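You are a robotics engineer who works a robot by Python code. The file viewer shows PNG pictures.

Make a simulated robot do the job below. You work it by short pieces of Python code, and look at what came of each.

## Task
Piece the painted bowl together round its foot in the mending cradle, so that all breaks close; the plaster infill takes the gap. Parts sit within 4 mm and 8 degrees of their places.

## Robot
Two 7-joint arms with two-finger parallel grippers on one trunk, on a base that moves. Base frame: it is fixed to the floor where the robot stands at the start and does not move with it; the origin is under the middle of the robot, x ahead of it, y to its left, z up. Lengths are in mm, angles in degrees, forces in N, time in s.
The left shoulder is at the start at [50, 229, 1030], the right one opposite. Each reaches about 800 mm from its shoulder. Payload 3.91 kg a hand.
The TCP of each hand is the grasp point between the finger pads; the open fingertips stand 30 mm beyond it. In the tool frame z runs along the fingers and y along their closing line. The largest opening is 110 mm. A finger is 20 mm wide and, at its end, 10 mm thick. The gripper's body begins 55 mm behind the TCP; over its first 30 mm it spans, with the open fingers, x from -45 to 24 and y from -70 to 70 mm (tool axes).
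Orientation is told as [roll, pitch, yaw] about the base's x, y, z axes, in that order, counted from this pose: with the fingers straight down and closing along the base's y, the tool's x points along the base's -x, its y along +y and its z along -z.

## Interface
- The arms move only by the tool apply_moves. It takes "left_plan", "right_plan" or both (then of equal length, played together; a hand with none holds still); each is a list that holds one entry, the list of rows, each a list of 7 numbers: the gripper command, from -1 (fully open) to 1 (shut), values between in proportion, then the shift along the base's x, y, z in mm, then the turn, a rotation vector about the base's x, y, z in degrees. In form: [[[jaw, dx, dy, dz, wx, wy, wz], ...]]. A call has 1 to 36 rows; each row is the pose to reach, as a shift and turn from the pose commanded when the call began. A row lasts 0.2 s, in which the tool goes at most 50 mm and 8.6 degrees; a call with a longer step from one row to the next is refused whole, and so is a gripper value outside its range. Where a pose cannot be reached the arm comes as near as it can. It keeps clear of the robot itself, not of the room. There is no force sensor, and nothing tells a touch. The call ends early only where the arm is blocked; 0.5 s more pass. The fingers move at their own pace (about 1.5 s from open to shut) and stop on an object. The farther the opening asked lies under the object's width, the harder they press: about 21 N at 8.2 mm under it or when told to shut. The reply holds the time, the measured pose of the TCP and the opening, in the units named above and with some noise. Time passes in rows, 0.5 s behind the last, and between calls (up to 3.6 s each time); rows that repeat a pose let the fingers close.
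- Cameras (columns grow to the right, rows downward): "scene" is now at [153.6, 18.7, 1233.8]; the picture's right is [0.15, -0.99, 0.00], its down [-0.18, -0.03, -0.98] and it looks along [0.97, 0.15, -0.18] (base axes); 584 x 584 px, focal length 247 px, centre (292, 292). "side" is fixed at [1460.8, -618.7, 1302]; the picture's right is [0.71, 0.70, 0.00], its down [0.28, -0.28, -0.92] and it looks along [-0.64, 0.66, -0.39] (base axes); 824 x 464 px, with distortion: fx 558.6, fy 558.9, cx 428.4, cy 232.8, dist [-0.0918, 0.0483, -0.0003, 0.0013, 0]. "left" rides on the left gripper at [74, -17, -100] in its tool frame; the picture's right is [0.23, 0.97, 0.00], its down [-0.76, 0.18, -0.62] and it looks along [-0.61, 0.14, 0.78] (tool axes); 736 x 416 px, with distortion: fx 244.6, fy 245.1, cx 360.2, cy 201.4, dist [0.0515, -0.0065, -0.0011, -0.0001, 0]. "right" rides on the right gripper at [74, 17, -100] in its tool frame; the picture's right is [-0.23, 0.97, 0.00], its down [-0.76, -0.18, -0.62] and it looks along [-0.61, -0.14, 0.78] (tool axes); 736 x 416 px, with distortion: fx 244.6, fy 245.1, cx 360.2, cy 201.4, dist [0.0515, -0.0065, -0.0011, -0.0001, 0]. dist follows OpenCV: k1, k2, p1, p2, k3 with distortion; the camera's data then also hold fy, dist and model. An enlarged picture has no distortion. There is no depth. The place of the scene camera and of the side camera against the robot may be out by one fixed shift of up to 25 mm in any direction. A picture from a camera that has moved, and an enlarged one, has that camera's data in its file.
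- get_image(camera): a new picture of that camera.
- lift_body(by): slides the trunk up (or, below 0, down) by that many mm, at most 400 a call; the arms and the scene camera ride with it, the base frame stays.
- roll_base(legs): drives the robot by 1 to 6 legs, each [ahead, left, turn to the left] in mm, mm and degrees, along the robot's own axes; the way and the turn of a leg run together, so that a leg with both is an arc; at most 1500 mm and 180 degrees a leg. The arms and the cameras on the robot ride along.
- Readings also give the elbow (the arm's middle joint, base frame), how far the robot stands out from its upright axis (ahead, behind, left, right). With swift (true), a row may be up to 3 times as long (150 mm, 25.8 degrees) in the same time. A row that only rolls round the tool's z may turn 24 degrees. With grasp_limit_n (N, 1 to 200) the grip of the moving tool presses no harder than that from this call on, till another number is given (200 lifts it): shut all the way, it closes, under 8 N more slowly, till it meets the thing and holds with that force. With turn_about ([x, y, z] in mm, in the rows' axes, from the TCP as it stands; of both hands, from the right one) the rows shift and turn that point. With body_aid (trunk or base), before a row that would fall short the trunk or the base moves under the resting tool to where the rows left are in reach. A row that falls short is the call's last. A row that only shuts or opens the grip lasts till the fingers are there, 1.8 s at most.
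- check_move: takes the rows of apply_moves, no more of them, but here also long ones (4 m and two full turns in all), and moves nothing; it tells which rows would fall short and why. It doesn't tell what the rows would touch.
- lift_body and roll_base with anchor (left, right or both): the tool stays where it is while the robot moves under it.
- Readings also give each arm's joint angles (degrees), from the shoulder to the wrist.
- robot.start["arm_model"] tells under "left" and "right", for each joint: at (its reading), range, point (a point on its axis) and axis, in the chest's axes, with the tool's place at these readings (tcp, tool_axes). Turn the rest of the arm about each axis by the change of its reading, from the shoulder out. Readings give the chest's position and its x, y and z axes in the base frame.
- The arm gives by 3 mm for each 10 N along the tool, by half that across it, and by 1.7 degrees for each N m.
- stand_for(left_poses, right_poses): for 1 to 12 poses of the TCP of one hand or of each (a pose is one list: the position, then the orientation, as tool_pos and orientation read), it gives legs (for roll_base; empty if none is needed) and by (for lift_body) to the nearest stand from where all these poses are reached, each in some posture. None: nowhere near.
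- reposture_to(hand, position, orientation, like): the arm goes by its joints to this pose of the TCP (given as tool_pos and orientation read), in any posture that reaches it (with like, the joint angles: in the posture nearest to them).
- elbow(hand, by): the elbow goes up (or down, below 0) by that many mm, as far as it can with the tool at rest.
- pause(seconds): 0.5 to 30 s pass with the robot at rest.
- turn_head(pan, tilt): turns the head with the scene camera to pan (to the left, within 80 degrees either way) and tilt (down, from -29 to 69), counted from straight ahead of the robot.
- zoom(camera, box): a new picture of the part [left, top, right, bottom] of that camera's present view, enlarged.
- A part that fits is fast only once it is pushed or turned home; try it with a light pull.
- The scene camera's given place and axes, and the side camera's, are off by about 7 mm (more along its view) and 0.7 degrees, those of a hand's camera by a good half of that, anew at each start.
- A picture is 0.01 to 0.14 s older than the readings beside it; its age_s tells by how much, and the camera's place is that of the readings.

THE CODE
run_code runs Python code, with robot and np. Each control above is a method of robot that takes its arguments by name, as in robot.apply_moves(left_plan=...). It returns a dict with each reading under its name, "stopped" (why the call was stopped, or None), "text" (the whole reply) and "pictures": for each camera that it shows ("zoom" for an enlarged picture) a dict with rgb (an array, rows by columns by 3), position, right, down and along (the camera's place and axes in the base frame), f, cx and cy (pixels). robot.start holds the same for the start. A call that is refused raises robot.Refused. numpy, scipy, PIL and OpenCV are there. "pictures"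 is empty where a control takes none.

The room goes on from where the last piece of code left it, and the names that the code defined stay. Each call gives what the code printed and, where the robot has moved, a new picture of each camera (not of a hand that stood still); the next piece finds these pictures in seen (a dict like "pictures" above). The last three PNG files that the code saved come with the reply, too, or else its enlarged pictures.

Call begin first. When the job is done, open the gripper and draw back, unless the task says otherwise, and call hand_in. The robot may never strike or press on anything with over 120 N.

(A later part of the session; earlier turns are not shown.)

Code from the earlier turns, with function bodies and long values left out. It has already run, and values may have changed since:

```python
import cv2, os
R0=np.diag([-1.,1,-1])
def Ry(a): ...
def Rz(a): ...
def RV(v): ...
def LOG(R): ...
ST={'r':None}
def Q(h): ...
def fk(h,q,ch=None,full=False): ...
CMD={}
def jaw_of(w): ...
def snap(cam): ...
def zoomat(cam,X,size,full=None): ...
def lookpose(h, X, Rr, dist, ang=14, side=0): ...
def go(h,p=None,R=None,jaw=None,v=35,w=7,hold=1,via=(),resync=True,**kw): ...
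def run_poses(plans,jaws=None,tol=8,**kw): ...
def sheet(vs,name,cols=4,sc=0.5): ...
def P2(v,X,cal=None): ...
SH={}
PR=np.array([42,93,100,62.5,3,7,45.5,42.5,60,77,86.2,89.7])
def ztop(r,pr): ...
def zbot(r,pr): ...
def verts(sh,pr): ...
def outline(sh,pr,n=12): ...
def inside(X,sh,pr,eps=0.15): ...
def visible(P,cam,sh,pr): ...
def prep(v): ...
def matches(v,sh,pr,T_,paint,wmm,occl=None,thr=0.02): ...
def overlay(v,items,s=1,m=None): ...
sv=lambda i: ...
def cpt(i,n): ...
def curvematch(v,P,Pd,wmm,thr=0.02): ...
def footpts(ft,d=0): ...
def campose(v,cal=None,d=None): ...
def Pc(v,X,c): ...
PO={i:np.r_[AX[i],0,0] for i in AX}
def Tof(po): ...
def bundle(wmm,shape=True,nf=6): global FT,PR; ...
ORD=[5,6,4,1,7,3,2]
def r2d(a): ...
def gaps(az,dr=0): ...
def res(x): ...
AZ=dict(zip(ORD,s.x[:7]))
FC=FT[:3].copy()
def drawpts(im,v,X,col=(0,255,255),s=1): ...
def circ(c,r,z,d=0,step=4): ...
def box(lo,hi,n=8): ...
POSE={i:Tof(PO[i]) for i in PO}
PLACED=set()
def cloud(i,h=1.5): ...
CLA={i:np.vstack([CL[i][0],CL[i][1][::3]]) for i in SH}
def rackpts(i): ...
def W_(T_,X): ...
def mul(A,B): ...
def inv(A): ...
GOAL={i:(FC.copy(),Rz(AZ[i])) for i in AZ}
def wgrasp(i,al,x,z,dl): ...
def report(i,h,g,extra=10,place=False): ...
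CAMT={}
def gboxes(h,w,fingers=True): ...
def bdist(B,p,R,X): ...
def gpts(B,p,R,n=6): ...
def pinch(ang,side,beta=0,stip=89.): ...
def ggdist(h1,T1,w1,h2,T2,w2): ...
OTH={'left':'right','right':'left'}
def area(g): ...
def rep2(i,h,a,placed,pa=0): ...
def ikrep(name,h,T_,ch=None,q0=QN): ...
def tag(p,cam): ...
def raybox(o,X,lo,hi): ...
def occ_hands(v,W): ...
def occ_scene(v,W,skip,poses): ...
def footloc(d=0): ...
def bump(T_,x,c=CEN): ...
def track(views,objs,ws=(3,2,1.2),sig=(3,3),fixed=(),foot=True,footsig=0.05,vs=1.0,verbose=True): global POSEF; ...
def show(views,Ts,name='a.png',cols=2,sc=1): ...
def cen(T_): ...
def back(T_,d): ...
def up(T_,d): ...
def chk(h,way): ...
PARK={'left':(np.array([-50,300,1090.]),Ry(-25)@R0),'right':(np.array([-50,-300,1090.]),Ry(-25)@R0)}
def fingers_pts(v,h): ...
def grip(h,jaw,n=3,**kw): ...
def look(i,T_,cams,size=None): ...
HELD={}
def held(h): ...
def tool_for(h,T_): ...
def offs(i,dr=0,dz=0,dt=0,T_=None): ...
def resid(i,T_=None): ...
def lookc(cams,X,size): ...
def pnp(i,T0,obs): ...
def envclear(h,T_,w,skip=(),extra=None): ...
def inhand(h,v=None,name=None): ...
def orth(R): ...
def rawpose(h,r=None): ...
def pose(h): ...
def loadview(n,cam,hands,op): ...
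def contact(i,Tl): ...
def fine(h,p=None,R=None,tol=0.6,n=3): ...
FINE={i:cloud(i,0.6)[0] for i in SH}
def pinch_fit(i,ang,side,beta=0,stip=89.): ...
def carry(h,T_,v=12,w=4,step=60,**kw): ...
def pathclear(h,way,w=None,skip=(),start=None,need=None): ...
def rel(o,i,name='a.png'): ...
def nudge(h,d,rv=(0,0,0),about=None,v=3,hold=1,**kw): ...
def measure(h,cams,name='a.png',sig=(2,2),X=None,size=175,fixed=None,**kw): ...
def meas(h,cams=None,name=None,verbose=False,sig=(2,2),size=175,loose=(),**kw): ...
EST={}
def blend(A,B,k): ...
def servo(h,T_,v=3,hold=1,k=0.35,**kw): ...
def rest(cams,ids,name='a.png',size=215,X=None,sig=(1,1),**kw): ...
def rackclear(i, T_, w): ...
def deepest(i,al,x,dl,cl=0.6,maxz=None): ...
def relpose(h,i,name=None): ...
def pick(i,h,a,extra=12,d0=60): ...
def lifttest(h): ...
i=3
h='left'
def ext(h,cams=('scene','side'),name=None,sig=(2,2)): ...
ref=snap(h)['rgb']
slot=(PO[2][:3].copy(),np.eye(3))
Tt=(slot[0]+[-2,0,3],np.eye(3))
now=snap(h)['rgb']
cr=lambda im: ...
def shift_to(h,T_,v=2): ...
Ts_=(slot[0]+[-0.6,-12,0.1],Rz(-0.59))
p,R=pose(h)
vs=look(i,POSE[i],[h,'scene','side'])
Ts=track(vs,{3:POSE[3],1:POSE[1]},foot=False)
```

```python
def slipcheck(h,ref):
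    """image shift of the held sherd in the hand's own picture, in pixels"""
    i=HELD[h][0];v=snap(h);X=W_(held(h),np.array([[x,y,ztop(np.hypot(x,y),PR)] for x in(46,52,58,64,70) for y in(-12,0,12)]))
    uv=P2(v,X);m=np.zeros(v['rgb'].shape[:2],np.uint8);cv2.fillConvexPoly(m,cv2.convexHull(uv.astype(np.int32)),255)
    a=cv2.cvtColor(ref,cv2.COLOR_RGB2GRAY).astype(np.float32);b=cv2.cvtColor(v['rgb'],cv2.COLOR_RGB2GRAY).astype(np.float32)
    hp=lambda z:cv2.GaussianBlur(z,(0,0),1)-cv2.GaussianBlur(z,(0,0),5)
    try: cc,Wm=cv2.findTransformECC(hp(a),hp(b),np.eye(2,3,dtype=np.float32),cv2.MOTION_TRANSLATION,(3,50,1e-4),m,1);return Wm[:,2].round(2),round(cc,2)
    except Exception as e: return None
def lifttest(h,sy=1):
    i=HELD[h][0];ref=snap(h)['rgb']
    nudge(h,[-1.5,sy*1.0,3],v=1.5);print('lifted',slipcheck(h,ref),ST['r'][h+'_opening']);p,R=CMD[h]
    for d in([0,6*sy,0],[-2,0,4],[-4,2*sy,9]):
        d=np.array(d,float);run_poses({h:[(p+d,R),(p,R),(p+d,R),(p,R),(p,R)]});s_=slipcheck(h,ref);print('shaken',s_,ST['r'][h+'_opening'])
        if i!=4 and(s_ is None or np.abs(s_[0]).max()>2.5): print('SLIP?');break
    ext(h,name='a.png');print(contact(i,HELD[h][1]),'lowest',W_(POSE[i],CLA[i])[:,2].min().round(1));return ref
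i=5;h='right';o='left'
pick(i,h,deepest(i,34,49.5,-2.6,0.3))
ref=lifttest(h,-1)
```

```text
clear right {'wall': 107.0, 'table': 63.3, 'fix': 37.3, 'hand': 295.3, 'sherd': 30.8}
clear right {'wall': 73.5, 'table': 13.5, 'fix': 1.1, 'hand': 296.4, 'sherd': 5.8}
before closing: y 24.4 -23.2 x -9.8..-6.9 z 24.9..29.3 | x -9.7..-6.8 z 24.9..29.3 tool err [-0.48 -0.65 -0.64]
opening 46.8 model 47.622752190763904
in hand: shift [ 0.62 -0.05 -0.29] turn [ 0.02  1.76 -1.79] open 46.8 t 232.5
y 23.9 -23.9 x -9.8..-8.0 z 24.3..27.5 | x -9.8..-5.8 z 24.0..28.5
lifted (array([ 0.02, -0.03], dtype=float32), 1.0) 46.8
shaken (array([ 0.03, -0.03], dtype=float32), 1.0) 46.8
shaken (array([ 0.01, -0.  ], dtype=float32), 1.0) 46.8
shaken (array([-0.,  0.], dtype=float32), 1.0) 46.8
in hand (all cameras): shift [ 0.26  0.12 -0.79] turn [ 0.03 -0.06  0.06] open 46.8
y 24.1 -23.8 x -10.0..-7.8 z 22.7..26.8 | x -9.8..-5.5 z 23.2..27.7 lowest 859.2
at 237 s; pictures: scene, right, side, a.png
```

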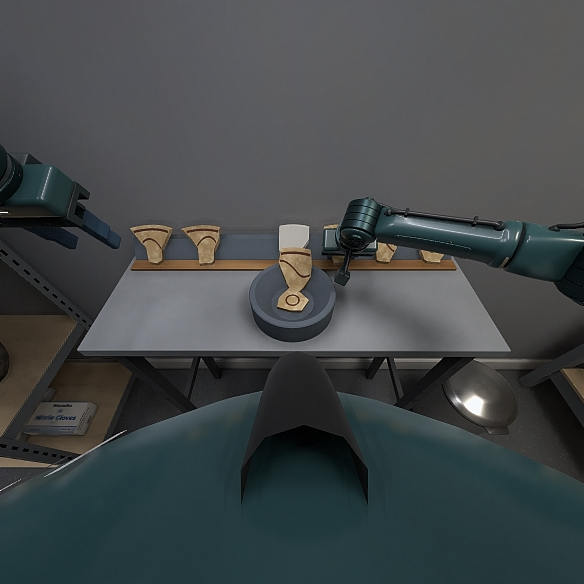

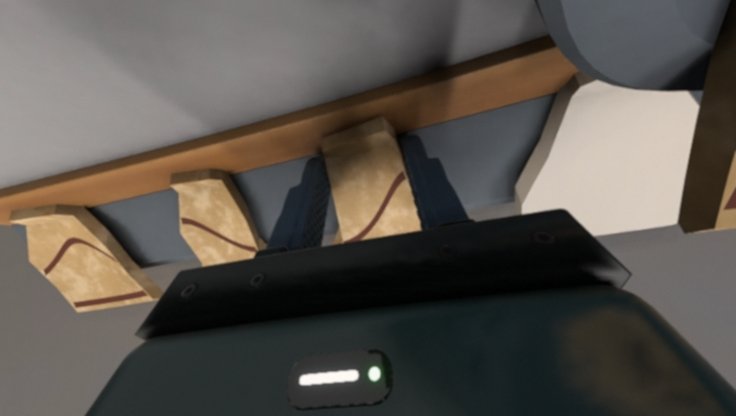

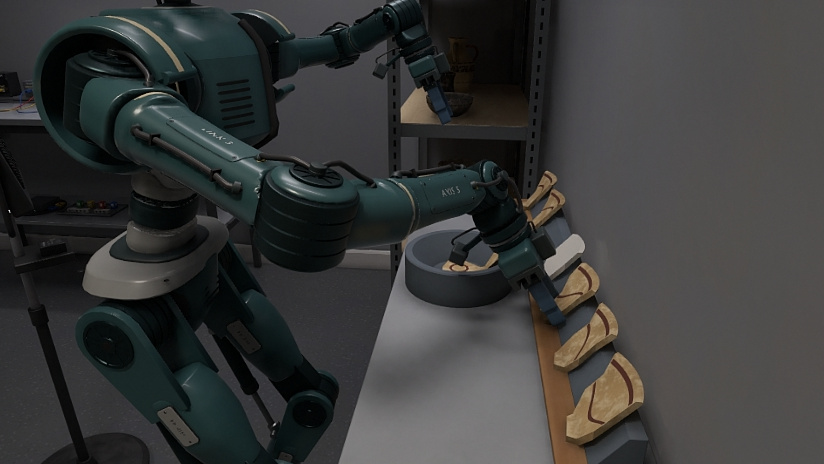

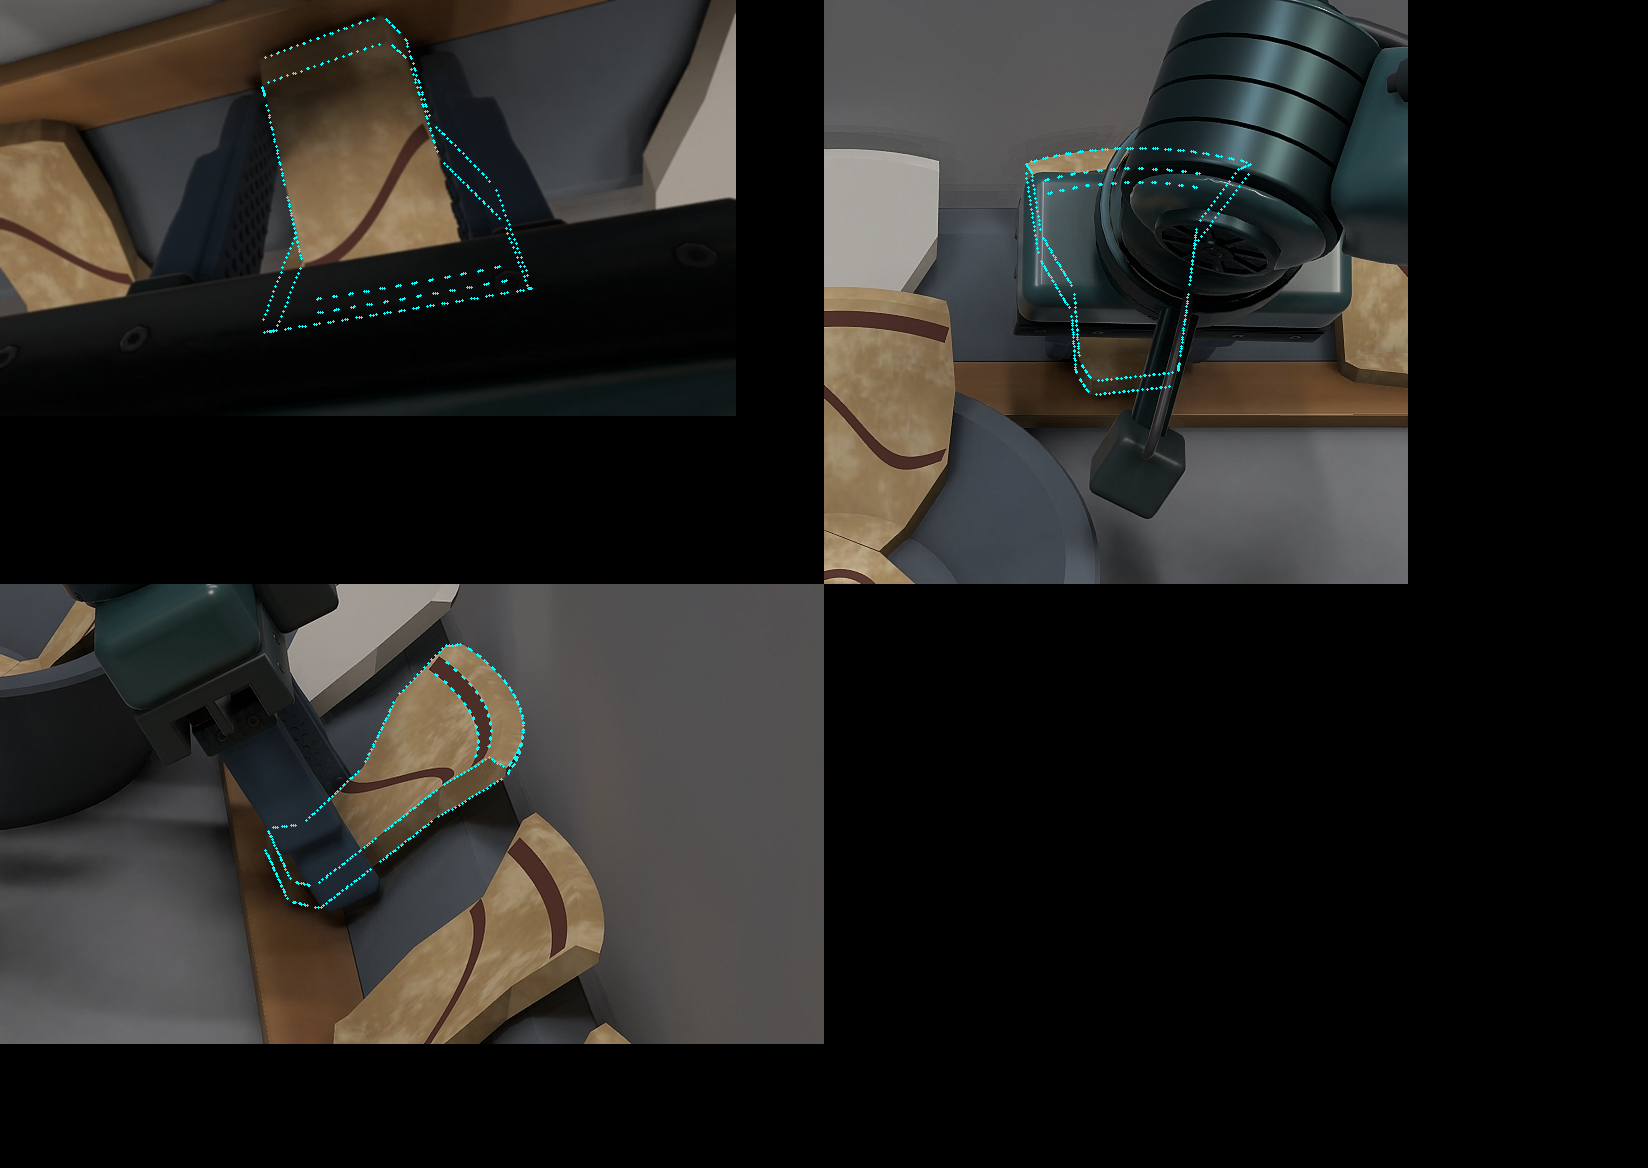

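```python
Tw=inv(HELD[h][1])
for ang,beta in[(3,0),(8,0),(3,15),(8,15)]:
    Tp=pinch(ang,1,beta);print(ang,beta,'hands',ggdist(h,Tw,62,o,Tp,26).round(1),envclear(o,mul(GOAL[i],Tp),20,skip=[i]),envclear(o,back(mul(GOAL[i],Tp),45),20,skip=[i]));ikrep('place',o,mul(GOAL[i],Tp))
Tp=pinch_fit(i,4,1,10)
for Th in[offs(i,-10,45),(FC+[-5,5,50],Rz(65))]:
    print(envclear(h,mul(Th,Tw),62,skip=[i]),envclear(o,mul(Th,Tp),26,skip=[i]),envclear(o,back(mul(Th,Tp),50),26,skip=[i]))
    ikrep('give',h,mul(Th,Tw));ikrep('take',o,mul(Th,Tp));ikrep('take',o,back(mul(Th,Tp),50))
```

```text
3 0 hands 36.2 {'wall': 11.8, 'table': 58.6, 'cradle': 8.9, 'rack': 54.1, 's2': 26.1} {'wall': -6.5, 'table': 94.3, 'cradle': 53.9, 'rack': 79.4, 's2': 53.1}
place          l [ 75.  19. -77.  54. 111. -94.  -8.] err 0.0 marg 21 elbow [-115.  316. 1109.] wrist [ 146.  168. 1094.]
8 0 hands 33.1 {'wall': 28.3, 'table': 58.6, 'cradle': 8.9, 'rack': 62.1, 's2': 32.3} {'wall': 11.9, 'table': 94.3, 'cradle': 53.9, 'rack': 83.2, 's2': 59.9}
place          l [ 73.  24. -75.  61. 111. -90.  -2.] err 0.0 marg 25 elbow [-124.  339. 1104.] wrist [ 132.  180. 1094.]
3 15 hands 35.7 {'wall': 61.3, 'table': 56.8, 'cradle': 6.8, 'rack': 64.4, 's2': 25.9} {'wall': 52.3, 'table': 91.3, 'cradle': 51.0, 'rack': 88.6, 's2': 61.4}
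place          l [ 67.  30. -68.  72. 106. -80.  -2.] err 0.0 marg 35 elbow [-146.  370. 1081.] wrist [ 103.  201. 1088.]
8 15 hands 32.3 {'wall': 81.7, 'table': 56.8, 'cradle': 6.8, 'rack': 68.3, 's2': 31.9} {'wall': 75.1, 'table': 91.3, 'cradle': 51.0, 'rack': 94.7, 's2': 68.2}
place          l [ 66.  33. -68.  78. 105. -76.   5.] err 0.0 marg 39 elbow [-157.  387. 1078.] wrist [  85.  210. 1088.]
pinch turn [ 0.1  -0.08] width 7.77
{'wall': 165.6, 'table': 65.0, 'cradle': 24.7, 'rack': 83.8, 's2': 16.0} {'wall': 54.6, 'table': 100.5, 'cradle': 45.0, 'rack': 103.5, 's2': 45.4} {'wall': 41.5, 'table': 139.5, 'cradle': 90.3, 'rack': 132.5, 's2': 86.8}
give           r [ 73.  26. -86. 108.  51. -64.  45.] err 0.0 marg 36 elbow [-131. -347. 1099.] wrist [ -63.  -54. 1099.]
take           l [ 74.  29. -71.  72. 110. -85.   3.] err 0.0 marg 30 elbow [-133.  364. 1111.] wrist [ 108.  186. 1136.]
take           l [ 79.  30. -71.  69. 114. -90.   1.] err 0.0 marg 25 elbow [-132.  373. 1135.] wrist [ 121.  215. 1175.]
{'wall': 161.9, 'table': 70.0, 'cradle': 19.1, 'rack': 88.5, 's2': 18.6} {'wall': 136.4, 'table': 105.5, 'cradle': 52.4, 'rack': 123.1, 's2': 82.6} {'wall': 133.8, 'table': 144.5, 'cradle': 100.5, 'rack': 155.3, 's2': 124.6}
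give           r [ 72.  26. -83. 103.  65. -58.  18.] err 0.0 marg 41 elbow [-130. -344. 1097.] wrist [ -40.  -58. 1104.]
take           l [ 70.  43. -69.  94. 105. -72.  27.] err 0.0 marg 43 elbow [-179.  430. 1106.] wrist [  39.  226. 1141.]
take           l [ 74.  47. -68.  93. 110. -77.  25.] err 0.0 marg 38 elbow [-187.  446. 1127.] wrist [  42.  257. 1180.]
at 237 s; pictures: none, as the robot has not moved
```

```python
def to_handover(h,Th,ref,sy=0,zc=85):
    i=HELD[h][0];T0=held(h)
    T1=(T0[0]+[-14,6*sy,18],T0[1]);T2=(np.r_[T1[0][:2]+[-16,0],FC[2]+zc],T0[1]);T3=(np.r_[Th[0][:2],FC[2]+max(zc,Th[0][2]-FC[2])],Th[1])
    way=[tool_for(h,T_) for T_ in(T1,T2,T3,Th)];pathclear(h,way[:1]);pathclear(h,way[1:],start=way[0],need=8)
    for T_,v in zip(way,(5,10,12,8)):
        carry(h,T_,v=v);print(slipcheck(h,ref),end=' ')
    POSE[i]=held(h);vs=look(i,POSE[i],[h,'scene','side']);Ts=track(vs,{i:POSE[i]},sig=(2,1.5),fixed=sorted(PLACED),verbose=False);print('\nseen - expected',cen(Ts[i])-cen(POSE[i]));POSE[i]=Ts[i]
def to_pinch(o,i,Tp,via=()):
    Tt=mul(POSE[i],Tp);way=list(via)+[up(back(Tt,100),10),back(Tt,42)]
    grip(o,jaw_of(28),n=2);pathclear(o,way,w=28,need=10);chk(o,way+[Tt]);pathclear(o,[Tt],w=28,start=way[-1],need=4)
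    go(o,*way[-2],via=way[:-2],v=25);go(o,*way[-1],v=12)
    Tl=rel(o,i,None)
    for d in(10,0):
        p,R=mul(mul(CMD[o],Tl),back(Tp,d));go(o,p,orth(R),v=6,w=2,resync=False);Tl=inv(back(Tp,d))
        if d: Tl=blend(Tl,rel(o,i,None),.5)
    for k in range(3):
        Tl=rel(o,i);Y=W_(Tl,FINE[i]);m=(np.abs(Y[:,0])<=10)&(Y[:,2]<=30);e=(Y[m,1].min()+Y[m,1].max())/2
        if abs(e)<0.8 or k==2: break
        nudge(o,pose(o)[1][:,1]*e*.7)
    print('pinch error',(mul(Tl,Tp))[0],LOG(mul(Tl,Tp)[1]),'q',Q(o))
def take(o,h,i):
    w0=ST['r'][h+'_opening'];grip(o,1,n=4,grasp_limit_n=6);w=grip(o,1,n=4,grasp_limit_n=200);print('pinch',w,'giver',w0,ST['r'][h+'_opening'])
    assert 6<w<10
    grip(h,jaw_of(w0+14),n=4);HELD.pop(h);HELD[o]=(i,rel(o,i,None));print('pinch now',ST['r'][o+'_opening'])
Th=(FC+[-5,5,52],Rz(62))
to_handover(h,Th,ref,sy=-1)
to_pinch(o,i,Tp)
```

```text
clear right {'wall': 80.9, 'table': 23.8, 'fix': 12.7, 'hand': 309.3, 'sherd': 13.1, 'load-fix': 10.5, 'load-table': 18.8, 'load-sherd': 25.0, 'load-hand': 413.0}
clear right {'wall': 90.2, 'table': 43.0, 'fix': 24.1, 'hand': 187.3, 'sherd': 22.3, 'load-fix': 27.7, 'load-table': 38.0, 'load-sherd': 19.8, 'load-hand': 161.5}
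(array([ 0.01, -0.02], dtype=float32), 1.0) (array([-0.03,  0.04], dtype=float32), 1.0) (array([-0.1 ,  0.06], dtype=float32), 0.99) (array([-0.06, -0.  ], dtype=float32), 0.99) 
seen - expected [ 2.67 -0.49 -0.42]
clear left {'wall': 112.9, 'table': 139.3, 'fix': 94.1, 'hand': 50.2, 'sherd': 21.8}
every row is in reach
clear left {'wall': 118.6, 'table': 106.4, 'fix': 53.6, 'hand': 34.1, 'sherd': 10.0}
Traceback (most recent call last):
  File "code56", line 28, in <module>
    to_pinch(o,i,Tp)
    ~~~~~~~~^^^^^^^^
  File "code56", line 13, in to_pinch
    Tl=rel(o,i,None)
  File "code44", line 9, in rel
    Y=W_(Tl,FINE[i]);m=(np.abs(Y[:,0])<=10)&(Y[:,2]<=30);print('between pads: y %.1f..%.1f, z from %.1f'%(Y[m,1].min(),Y[m,1].max(),Y[m,2].min()),[v['d'] for v in vs])
                                                                                                          ~~~~~~~~~~^^
ValueError: zero-size array to reduction operation minimum which has no identity
at 251 s; pictures: scene, right, left, side, 746_zoom.png, 757_zoom.png, 759_zoom.png
```

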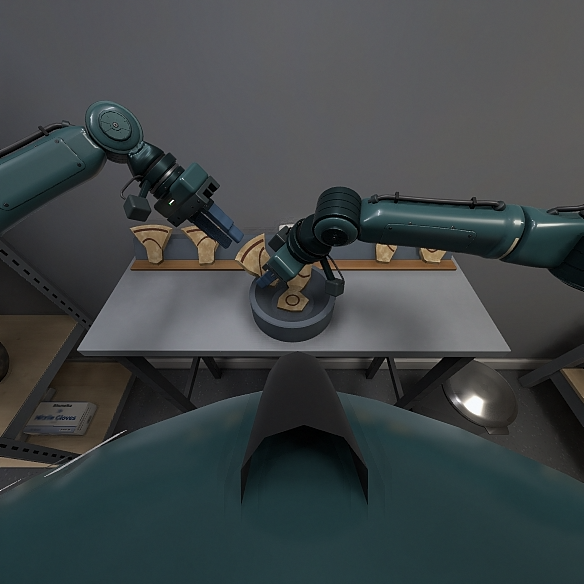

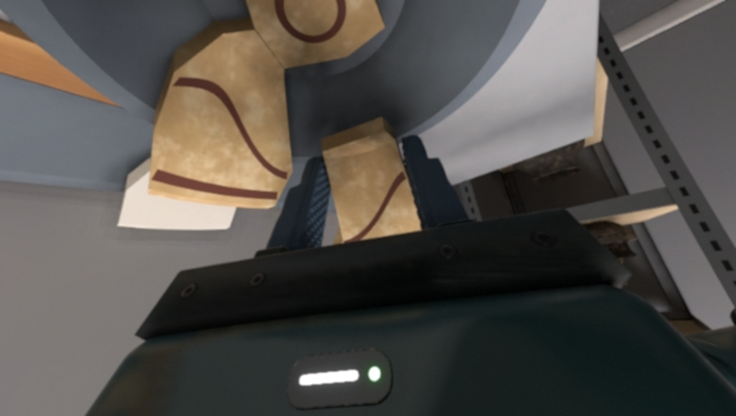

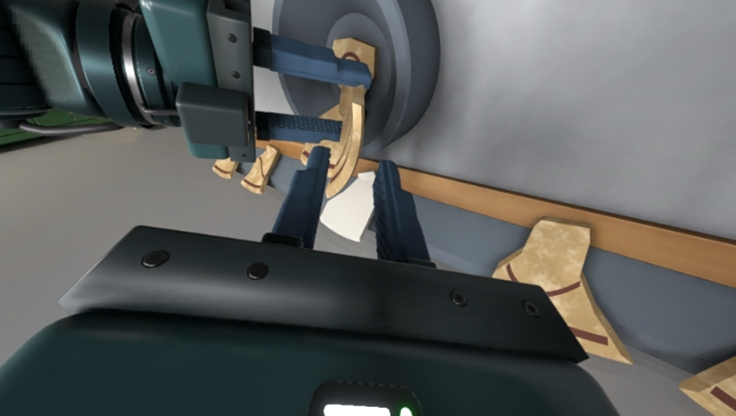

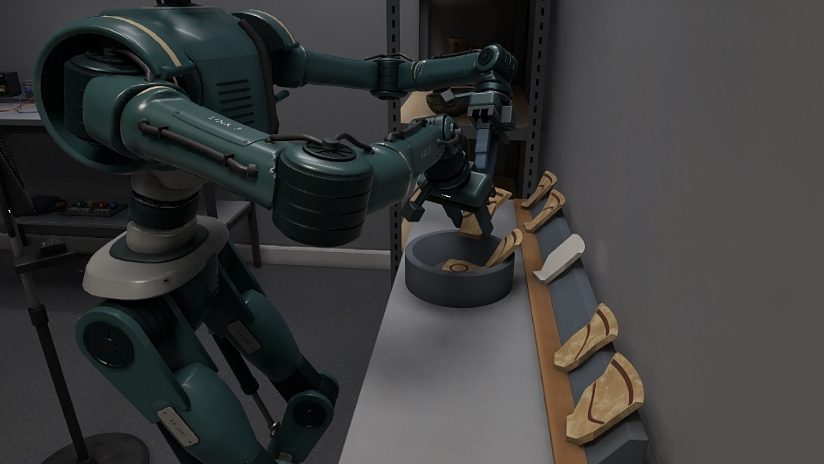

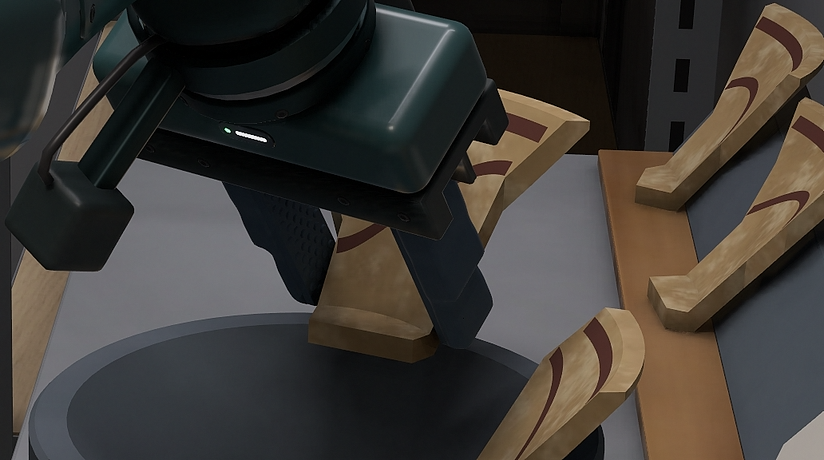

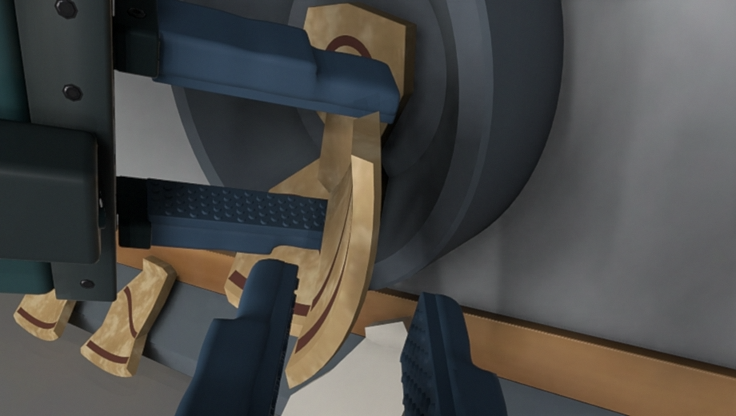

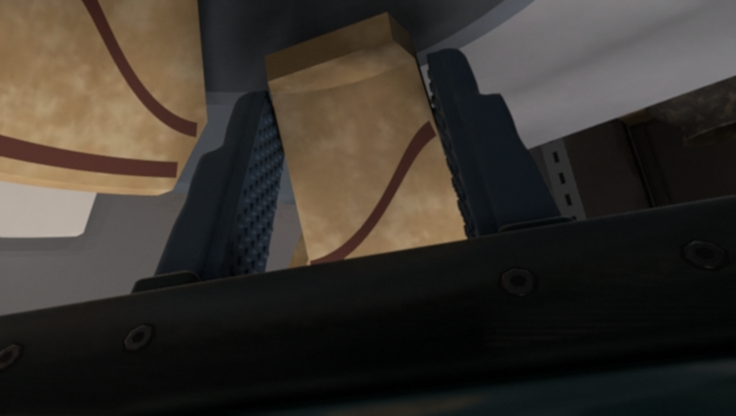

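```python
def rel(o,i,name='a.png',cams=('scene','side'),verbose=False):
    vs=look(i,POSE[i],[o,OTH[o]]+list(cams));Ts=track(vs,{i:POSE[i]},sig=(2,1.5),fixed=sorted(PLACED),verbose=verbose,vs=1.5);POSE[i]=Ts[i]
    v=vs[0];t,Rc=campose(v);Th_=mul((t,orth(Rc)),inv(CAMT[o]));Tl=mul(inv(Th_),Ts[i])
    Y=W_(Tl,FINE[i]);m=(np.abs(Y[:,0])<=10)&(Y[:,2]<=Y[np.abs(Y[:,0])<=10,2].min()+22);print('in line with the pads: y %.1f..%.1f, z from %.1f'%(Y[m,1].min(),Y[m,1].max(),Y[m,2].min()))
    if name: show(vs,Ts,name)
    return Tl
print(cen(POSE[i])-cen(held(h)))
Tl=rel(o,i,verbose=True);print(cen(POSE[i])-cen(held(h)),pose(h)[0]-rawpose(h)[0],fk(h,Q(h))[0]-pose(h)[0])
```

```text
[ 0.99 -0.04 -0.16]
   left [ 0.23  0.19 -0.08 -0.02  0.1   0.09]  5:73/83 2:16/21 foot:19/20
   right [-1.82  0.61  0.31 -0.01 -0.25  0.08]  5:34/35 2:37/37
   scene [ 0.01  0.17  0.6   0.02  0.   -0.03]  5:75/75 2:13/19 foot:82/85
   side [ 0.15  0.03 -0.02  0.    0.01  0.01]  5:53/55 2:70/73
 obj 5 moved [ 1.86 -0.58 -0.41  0.12 -0.22 -0.47] sd [0.11 0.14 0.11 0.13 0.11 0.14]
in line with the pads: y -3.6..4.3, z from 47.5
[ 2.85 -0.62 -0.57] [-3.5   1.47  0.44] [ 2.14 -0.44 -0.22]
at 251 s; pictures: a.png
```

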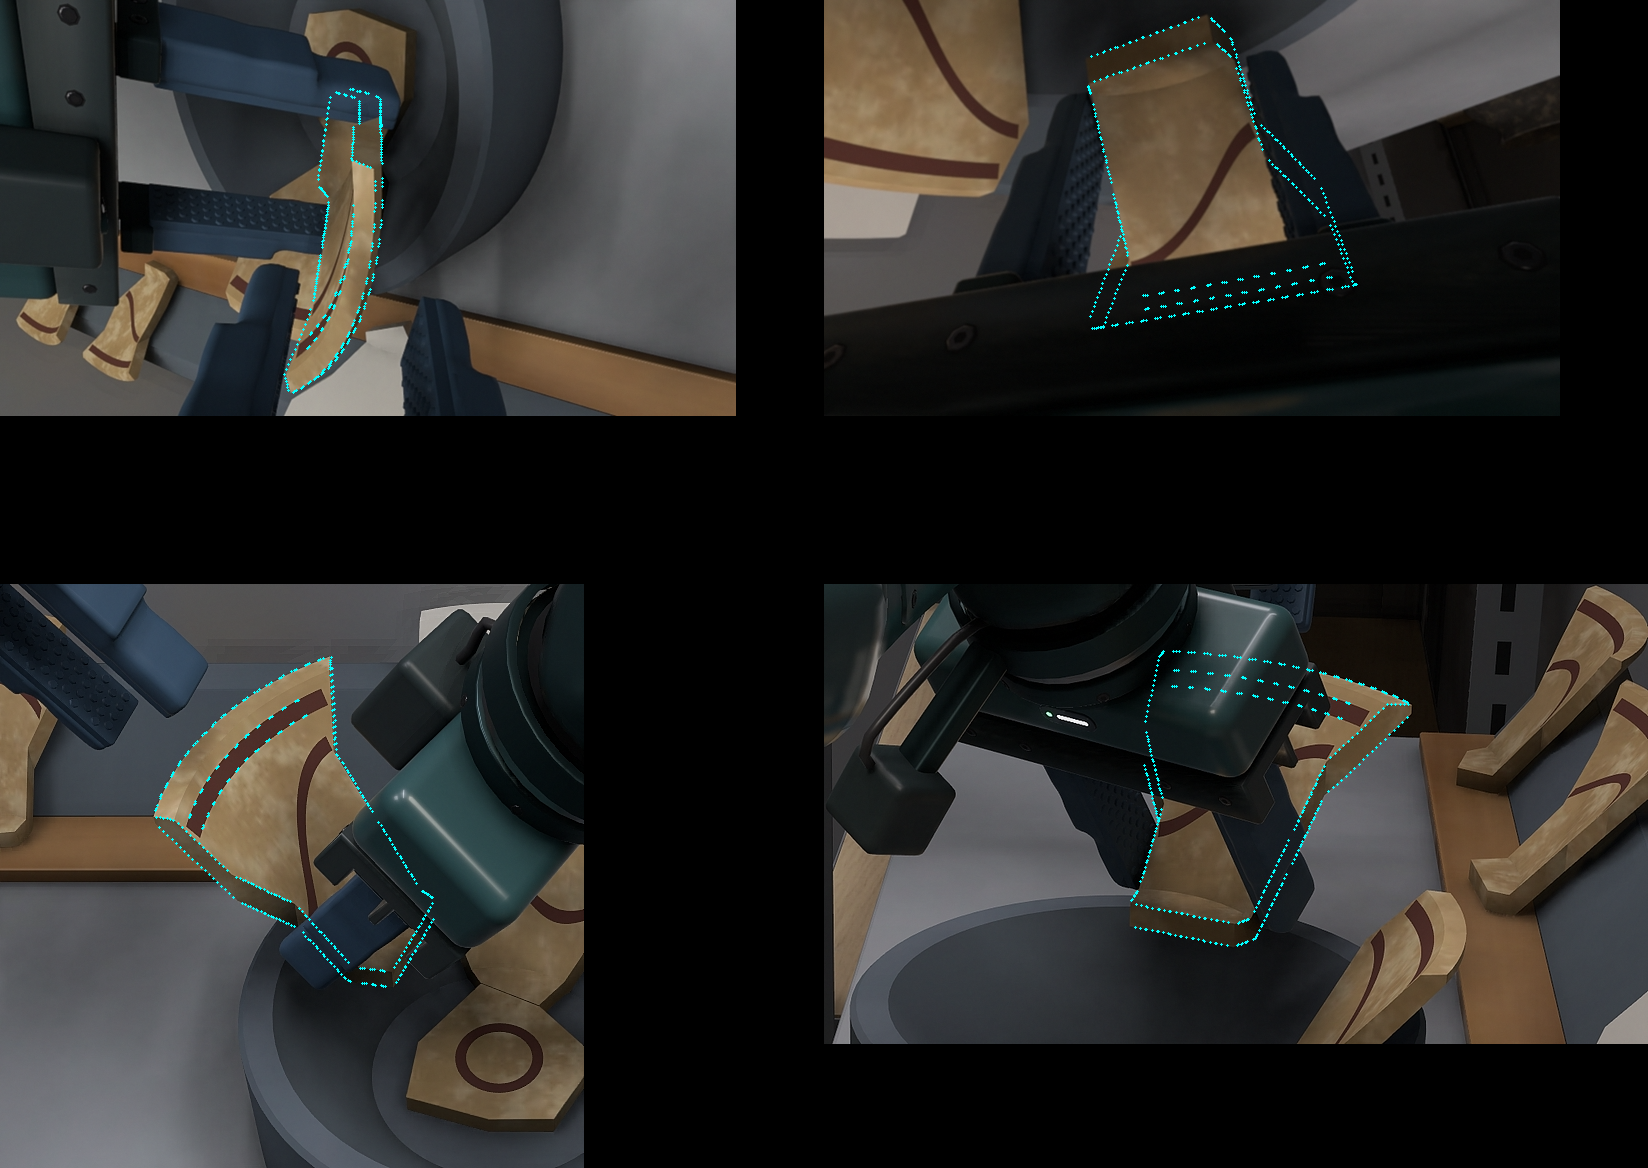

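```python
def onto_rim(o,i,Tp):
    Tl=rel(o,i,None)
    for d in(10,0):
        p,R=mul(mul(CMD[o],Tl),back(Tp,d));go(o,p,orth(R),v=6,w=2,resync=False);Tl=inv(back(Tp,d))
        if d: Tl=blend(Tl,rel(o,i,None),.5)
    for k in range(3):
        Tl=rel(o,i);Y=W_(Tl,FINE[i]);m=(np.abs(Y[:,0])<=10)&(Y[:,2]<=30);e=(Y[m,1].min()+Y[m,1].max())/2
        if abs(e)<0.8 or k==2: break
        nudge(o,pose(o)[1][:,1]*e*.7)
    E=mul(Tl,Tp);print('pinch error',E[0],LOG(E[1]),'q',Q(o));return np.linalg.norm(E[0])
def to_pinch(o,i,Tp,via=()):
    Tt=mul(POSE[i],Tp);way=list(via)+[up(back(Tt,100),10),back(Tt,42)]
    grip(o,jaw_of(28),n=2);pathclear(o,way,w=28,need=10);chk(o,way+[Tt]);pathclear(o,[Tt],w=28,start=way[-1],need=4)
    go(o,*way[-2],via=way[:-2],v=25);go(o,*way[-1],v=12)
    return onto_rim(o,i,Tp)
e=onto_rim(o,i,Tp)
if e<2.5: take(o,h,i)
```

```text
in line with the pads: y -3.5..4.4, z from 47.5
in line with the pads: y -4.7..3.1, z from 16.6
in line with the pads: y -4.6..3.2, z from 5.6
pinch error [-0.79 -0.71 -0.31] [ 0.06 -0.06  0.17] q [ 71.6  41.7 -70.6  90.9 107.6 -73.   22.9]
pinch 8.5 giver 46.8 46.8
in line with the pads: y -4.2..3.6, z from 5.5
pinch now 8.5
at 258 s; pictures: scene, right, left, side, a.png
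```

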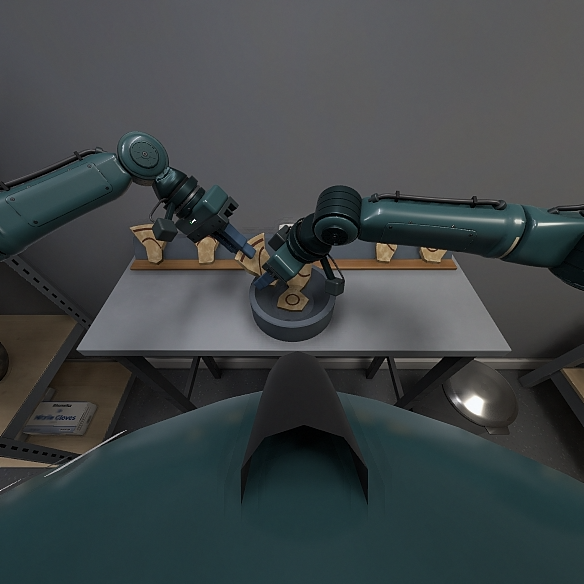

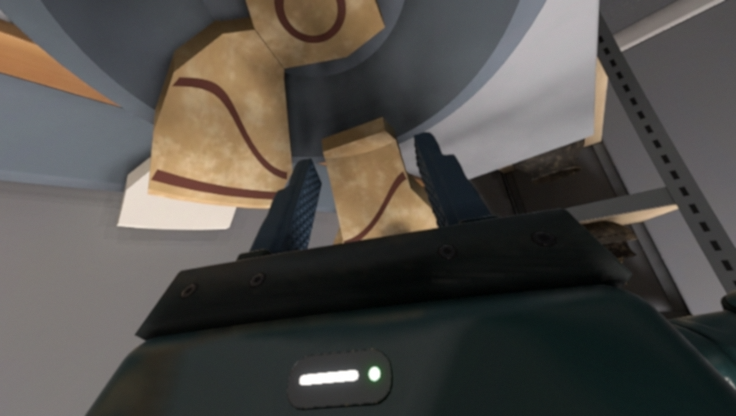

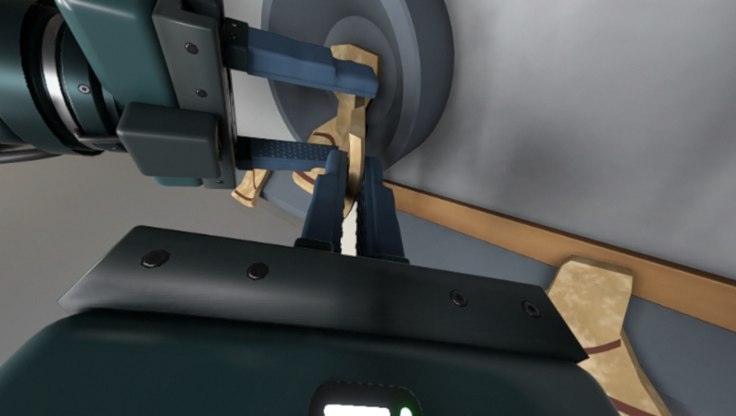

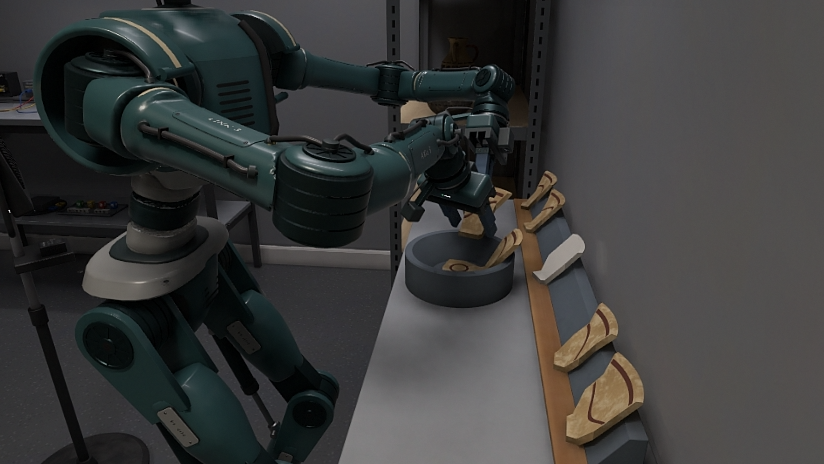

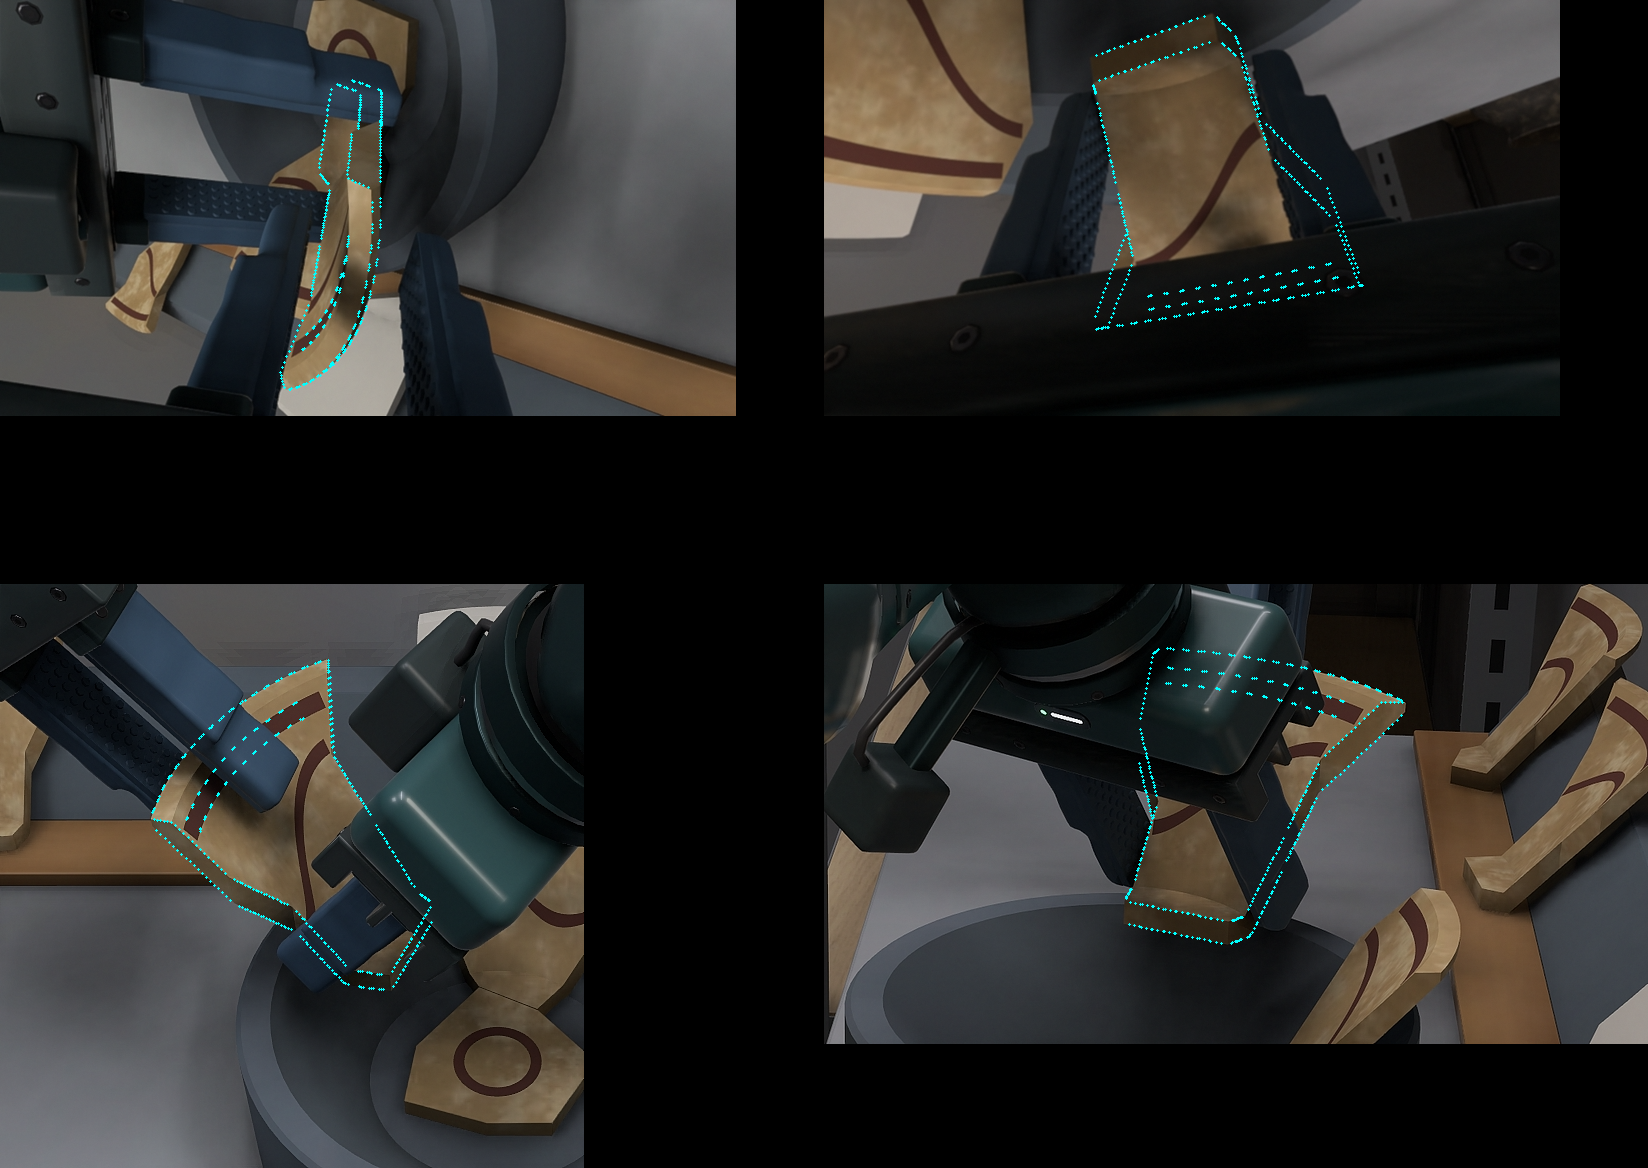

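```python
GOAL0=dict(GOAL)
GOAL={j:(FC+Rz(AZ[j])@[-0.8,0,0.1],Rz(AZ[j])) for j in AZ}     # toe against the foot, as sherd 2 came to rest
def dense(poly,h=0.5):
    return np.vstack([a+(b-a)*np.linspace(0,1,int(np.linalg.norm(b-a)/h)+2)[:-1,None] for a,b in zip(poly,np.roll(poly,-1,0))])
def plan_outline(i,T_):
    xy=dense(outline(SH[i],PR,20));r=np.hypot(*xy.T);return W_(T_,np.c_[xy,(ztop(r,PR)+zbot(r,PR))/2])[:,:2]
def seam(i,j,Ti=None,Tj=None):
    """gaps along the break between sherd i (clockwise) and sherd j (counter-clockwise), at its five corners"""
    out=[]
    Ls=verts(SH[i],PR)[0];Rs=verts(SH[j],PR)[1];f=lambda xy,T_:W_(T_,np.c_[xy,ztop(np.hypot(*xy.T),PR)])
    A=f(Ls,Ti or POSE[i]);B=f(Rs,Tj or POSE[j])
    for k in range(4):
        d=(A[k+1]-A[k])[:2];d/=np.linalg.norm(d);out.append(((B[k]+B[k+1]-A[k]-A[k+1])[:2]/2)@[-d[1],d[0]])
    return np.array(out).round(2)
def seams(i,T_=None):
    k=ORD.index(i);a,b=ORD[k-1],ORD[(k+1)%7];s=''
    if a in PLACED: s+=' gap to %d %s'%(a,seam(a,i,None,T_))
    if b in PLACED: s+=' gap to %d %s'%(b,seam(i,b,T_,None))
    return s
def to_view(h,Rl,X,dist=275,ang=14,side=0,backoff=50):
    p,R=pose(h);Tv=(lookpose(h,X,Rl,dist,ang,side),Rl);way=[(p-R[:,2]*backoff,R),(p-R[:,2]*(backoff+10)+[0,0,50],R),Tv]
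    ikrep('view',h,Tv);pathclear(h,way[:1],need=3);pathclear(h,way[1:],start=way[0],w=110,need=10)
    go(h,*way[0],v=10);go(h,*way[2],via=[way[1]],v=25,jaw=-1)
def step(h,dr,dz,dt=0,v=3,k=.35,turn=0,**kw):
    i=HELD[h][0];T_=offs(i,dr,dz,dt);T_=(FC+Rz(turn)@(T_[0]-FC),Rz(turn)@T_[1])
    vs=servo(h,T_,v=v,k=k,**kw);print('      ',seams(i));return vs
to_view(h,Rz(70)@Ry(-28)@R0,FC+[25,25,15])
POSE[i]=held(o);meas(o,verbose=True,sig=(3,2));EST.pop(o,None)
pathclear(o,[tool_for(o,offs(i,6,40,5)),tool_for(o,offs(i,5,18,3))],need=2)
step(o,6,40,5,v=6,k=.7);step(o,5,18,3,v=5,k=.5);vs=step(o,3.5,9,2.5,name='a.png',verbose=True)
```

```text
view           r [ 86.  37. -80. 105.  89. -70.  -2.] err 0.0 marg 39 elbow [-143. -395. 1165.] wrist [ -14. -127. 1206.]
clear right {'wall': 166.4, 'table': 79.7, 'fix': 29.5, 'hand': 38.8, 'sherd': 4.7}
clear right {'wall': 140.6, 'table': 123.3, 'fix': 69.9, 'hand': 58.8, 'sherd': 47.7}
   right [-0.02  0.11 -0.96  0.11 -0.04 -0.09]  5:80/115 2:107/128 foot:46/52
   scene [ 0.12  0.12  0.23  0.01 -0.01  0.  ]  5:103/105 2:92/94 foot:88/90
   side [ 0.13  0.03  0.04 -0.01  0.01  0.  ]  5:101/111 2:88/99 foot:62/74
 obj 5 moved [-0.56  0.27 -1.02  0.19  0.03  0.07] sd [0.07 0.09 0.08 0.12 0.12 0.16]
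  s5 off: [-0.84 25.57 51.16] [-0.03  0.04 16.7 ] unexpected [-0.21  0.59 -1.02] open 8.5
clear left {'wall': 46.6, 'table': 79.4, 'fix': 25.8, 'hand': 103.6, 'sherd': 39.3, 'load-fix': 6.9, 'load-table': 34.1, 'load-sherd': 4.0, 'load-hand': 89.7}
  s5 off: [ 5.8   4.92 39.59] [-0.09  0.25  0.16] unexpected [-0.2  -0.08 -0.41] open 8.5
        gap to 2 [6.12 5.78 5.91 7.69]
  s5 off: [ 5.57  1.87 20.17] [-0.07  0.25  0.14] unexpected [ 0.57 -1.13  2.17] open 8.5
        gap to 2 [3.15 2.75 2.87 5.94]
   right [-0.23 -0.15 -0.53  0.08 -0.03 -0.08]  5:94/126 2:104/128 foot:70/78
   scene [ 0.01 -0.02  0.45  0.    0.01  0.02]  5:124/126 2:77/79 foot:88/90
   side [ 0.13  0.03  0.07 -0.01  0.01  0.  ]  5:90/93 2:88/100 foot:63/74
 obj 5 moved [ 1.49 -0.05  0.37 -0.24  0.2   0.27] sd [0.07 0.08 0.07 0.12 0.12 0.12]
  s5 off: [4.52 1.41 9.37] [-0.02  0.31  0.27] unexpected [ 1.02 -1.09  0.37] open 8.5
        gap to 2 [2.35 2.06 2.21 4.9 ]
at 267 s; pictures: scene, right, left, side, a.png
```

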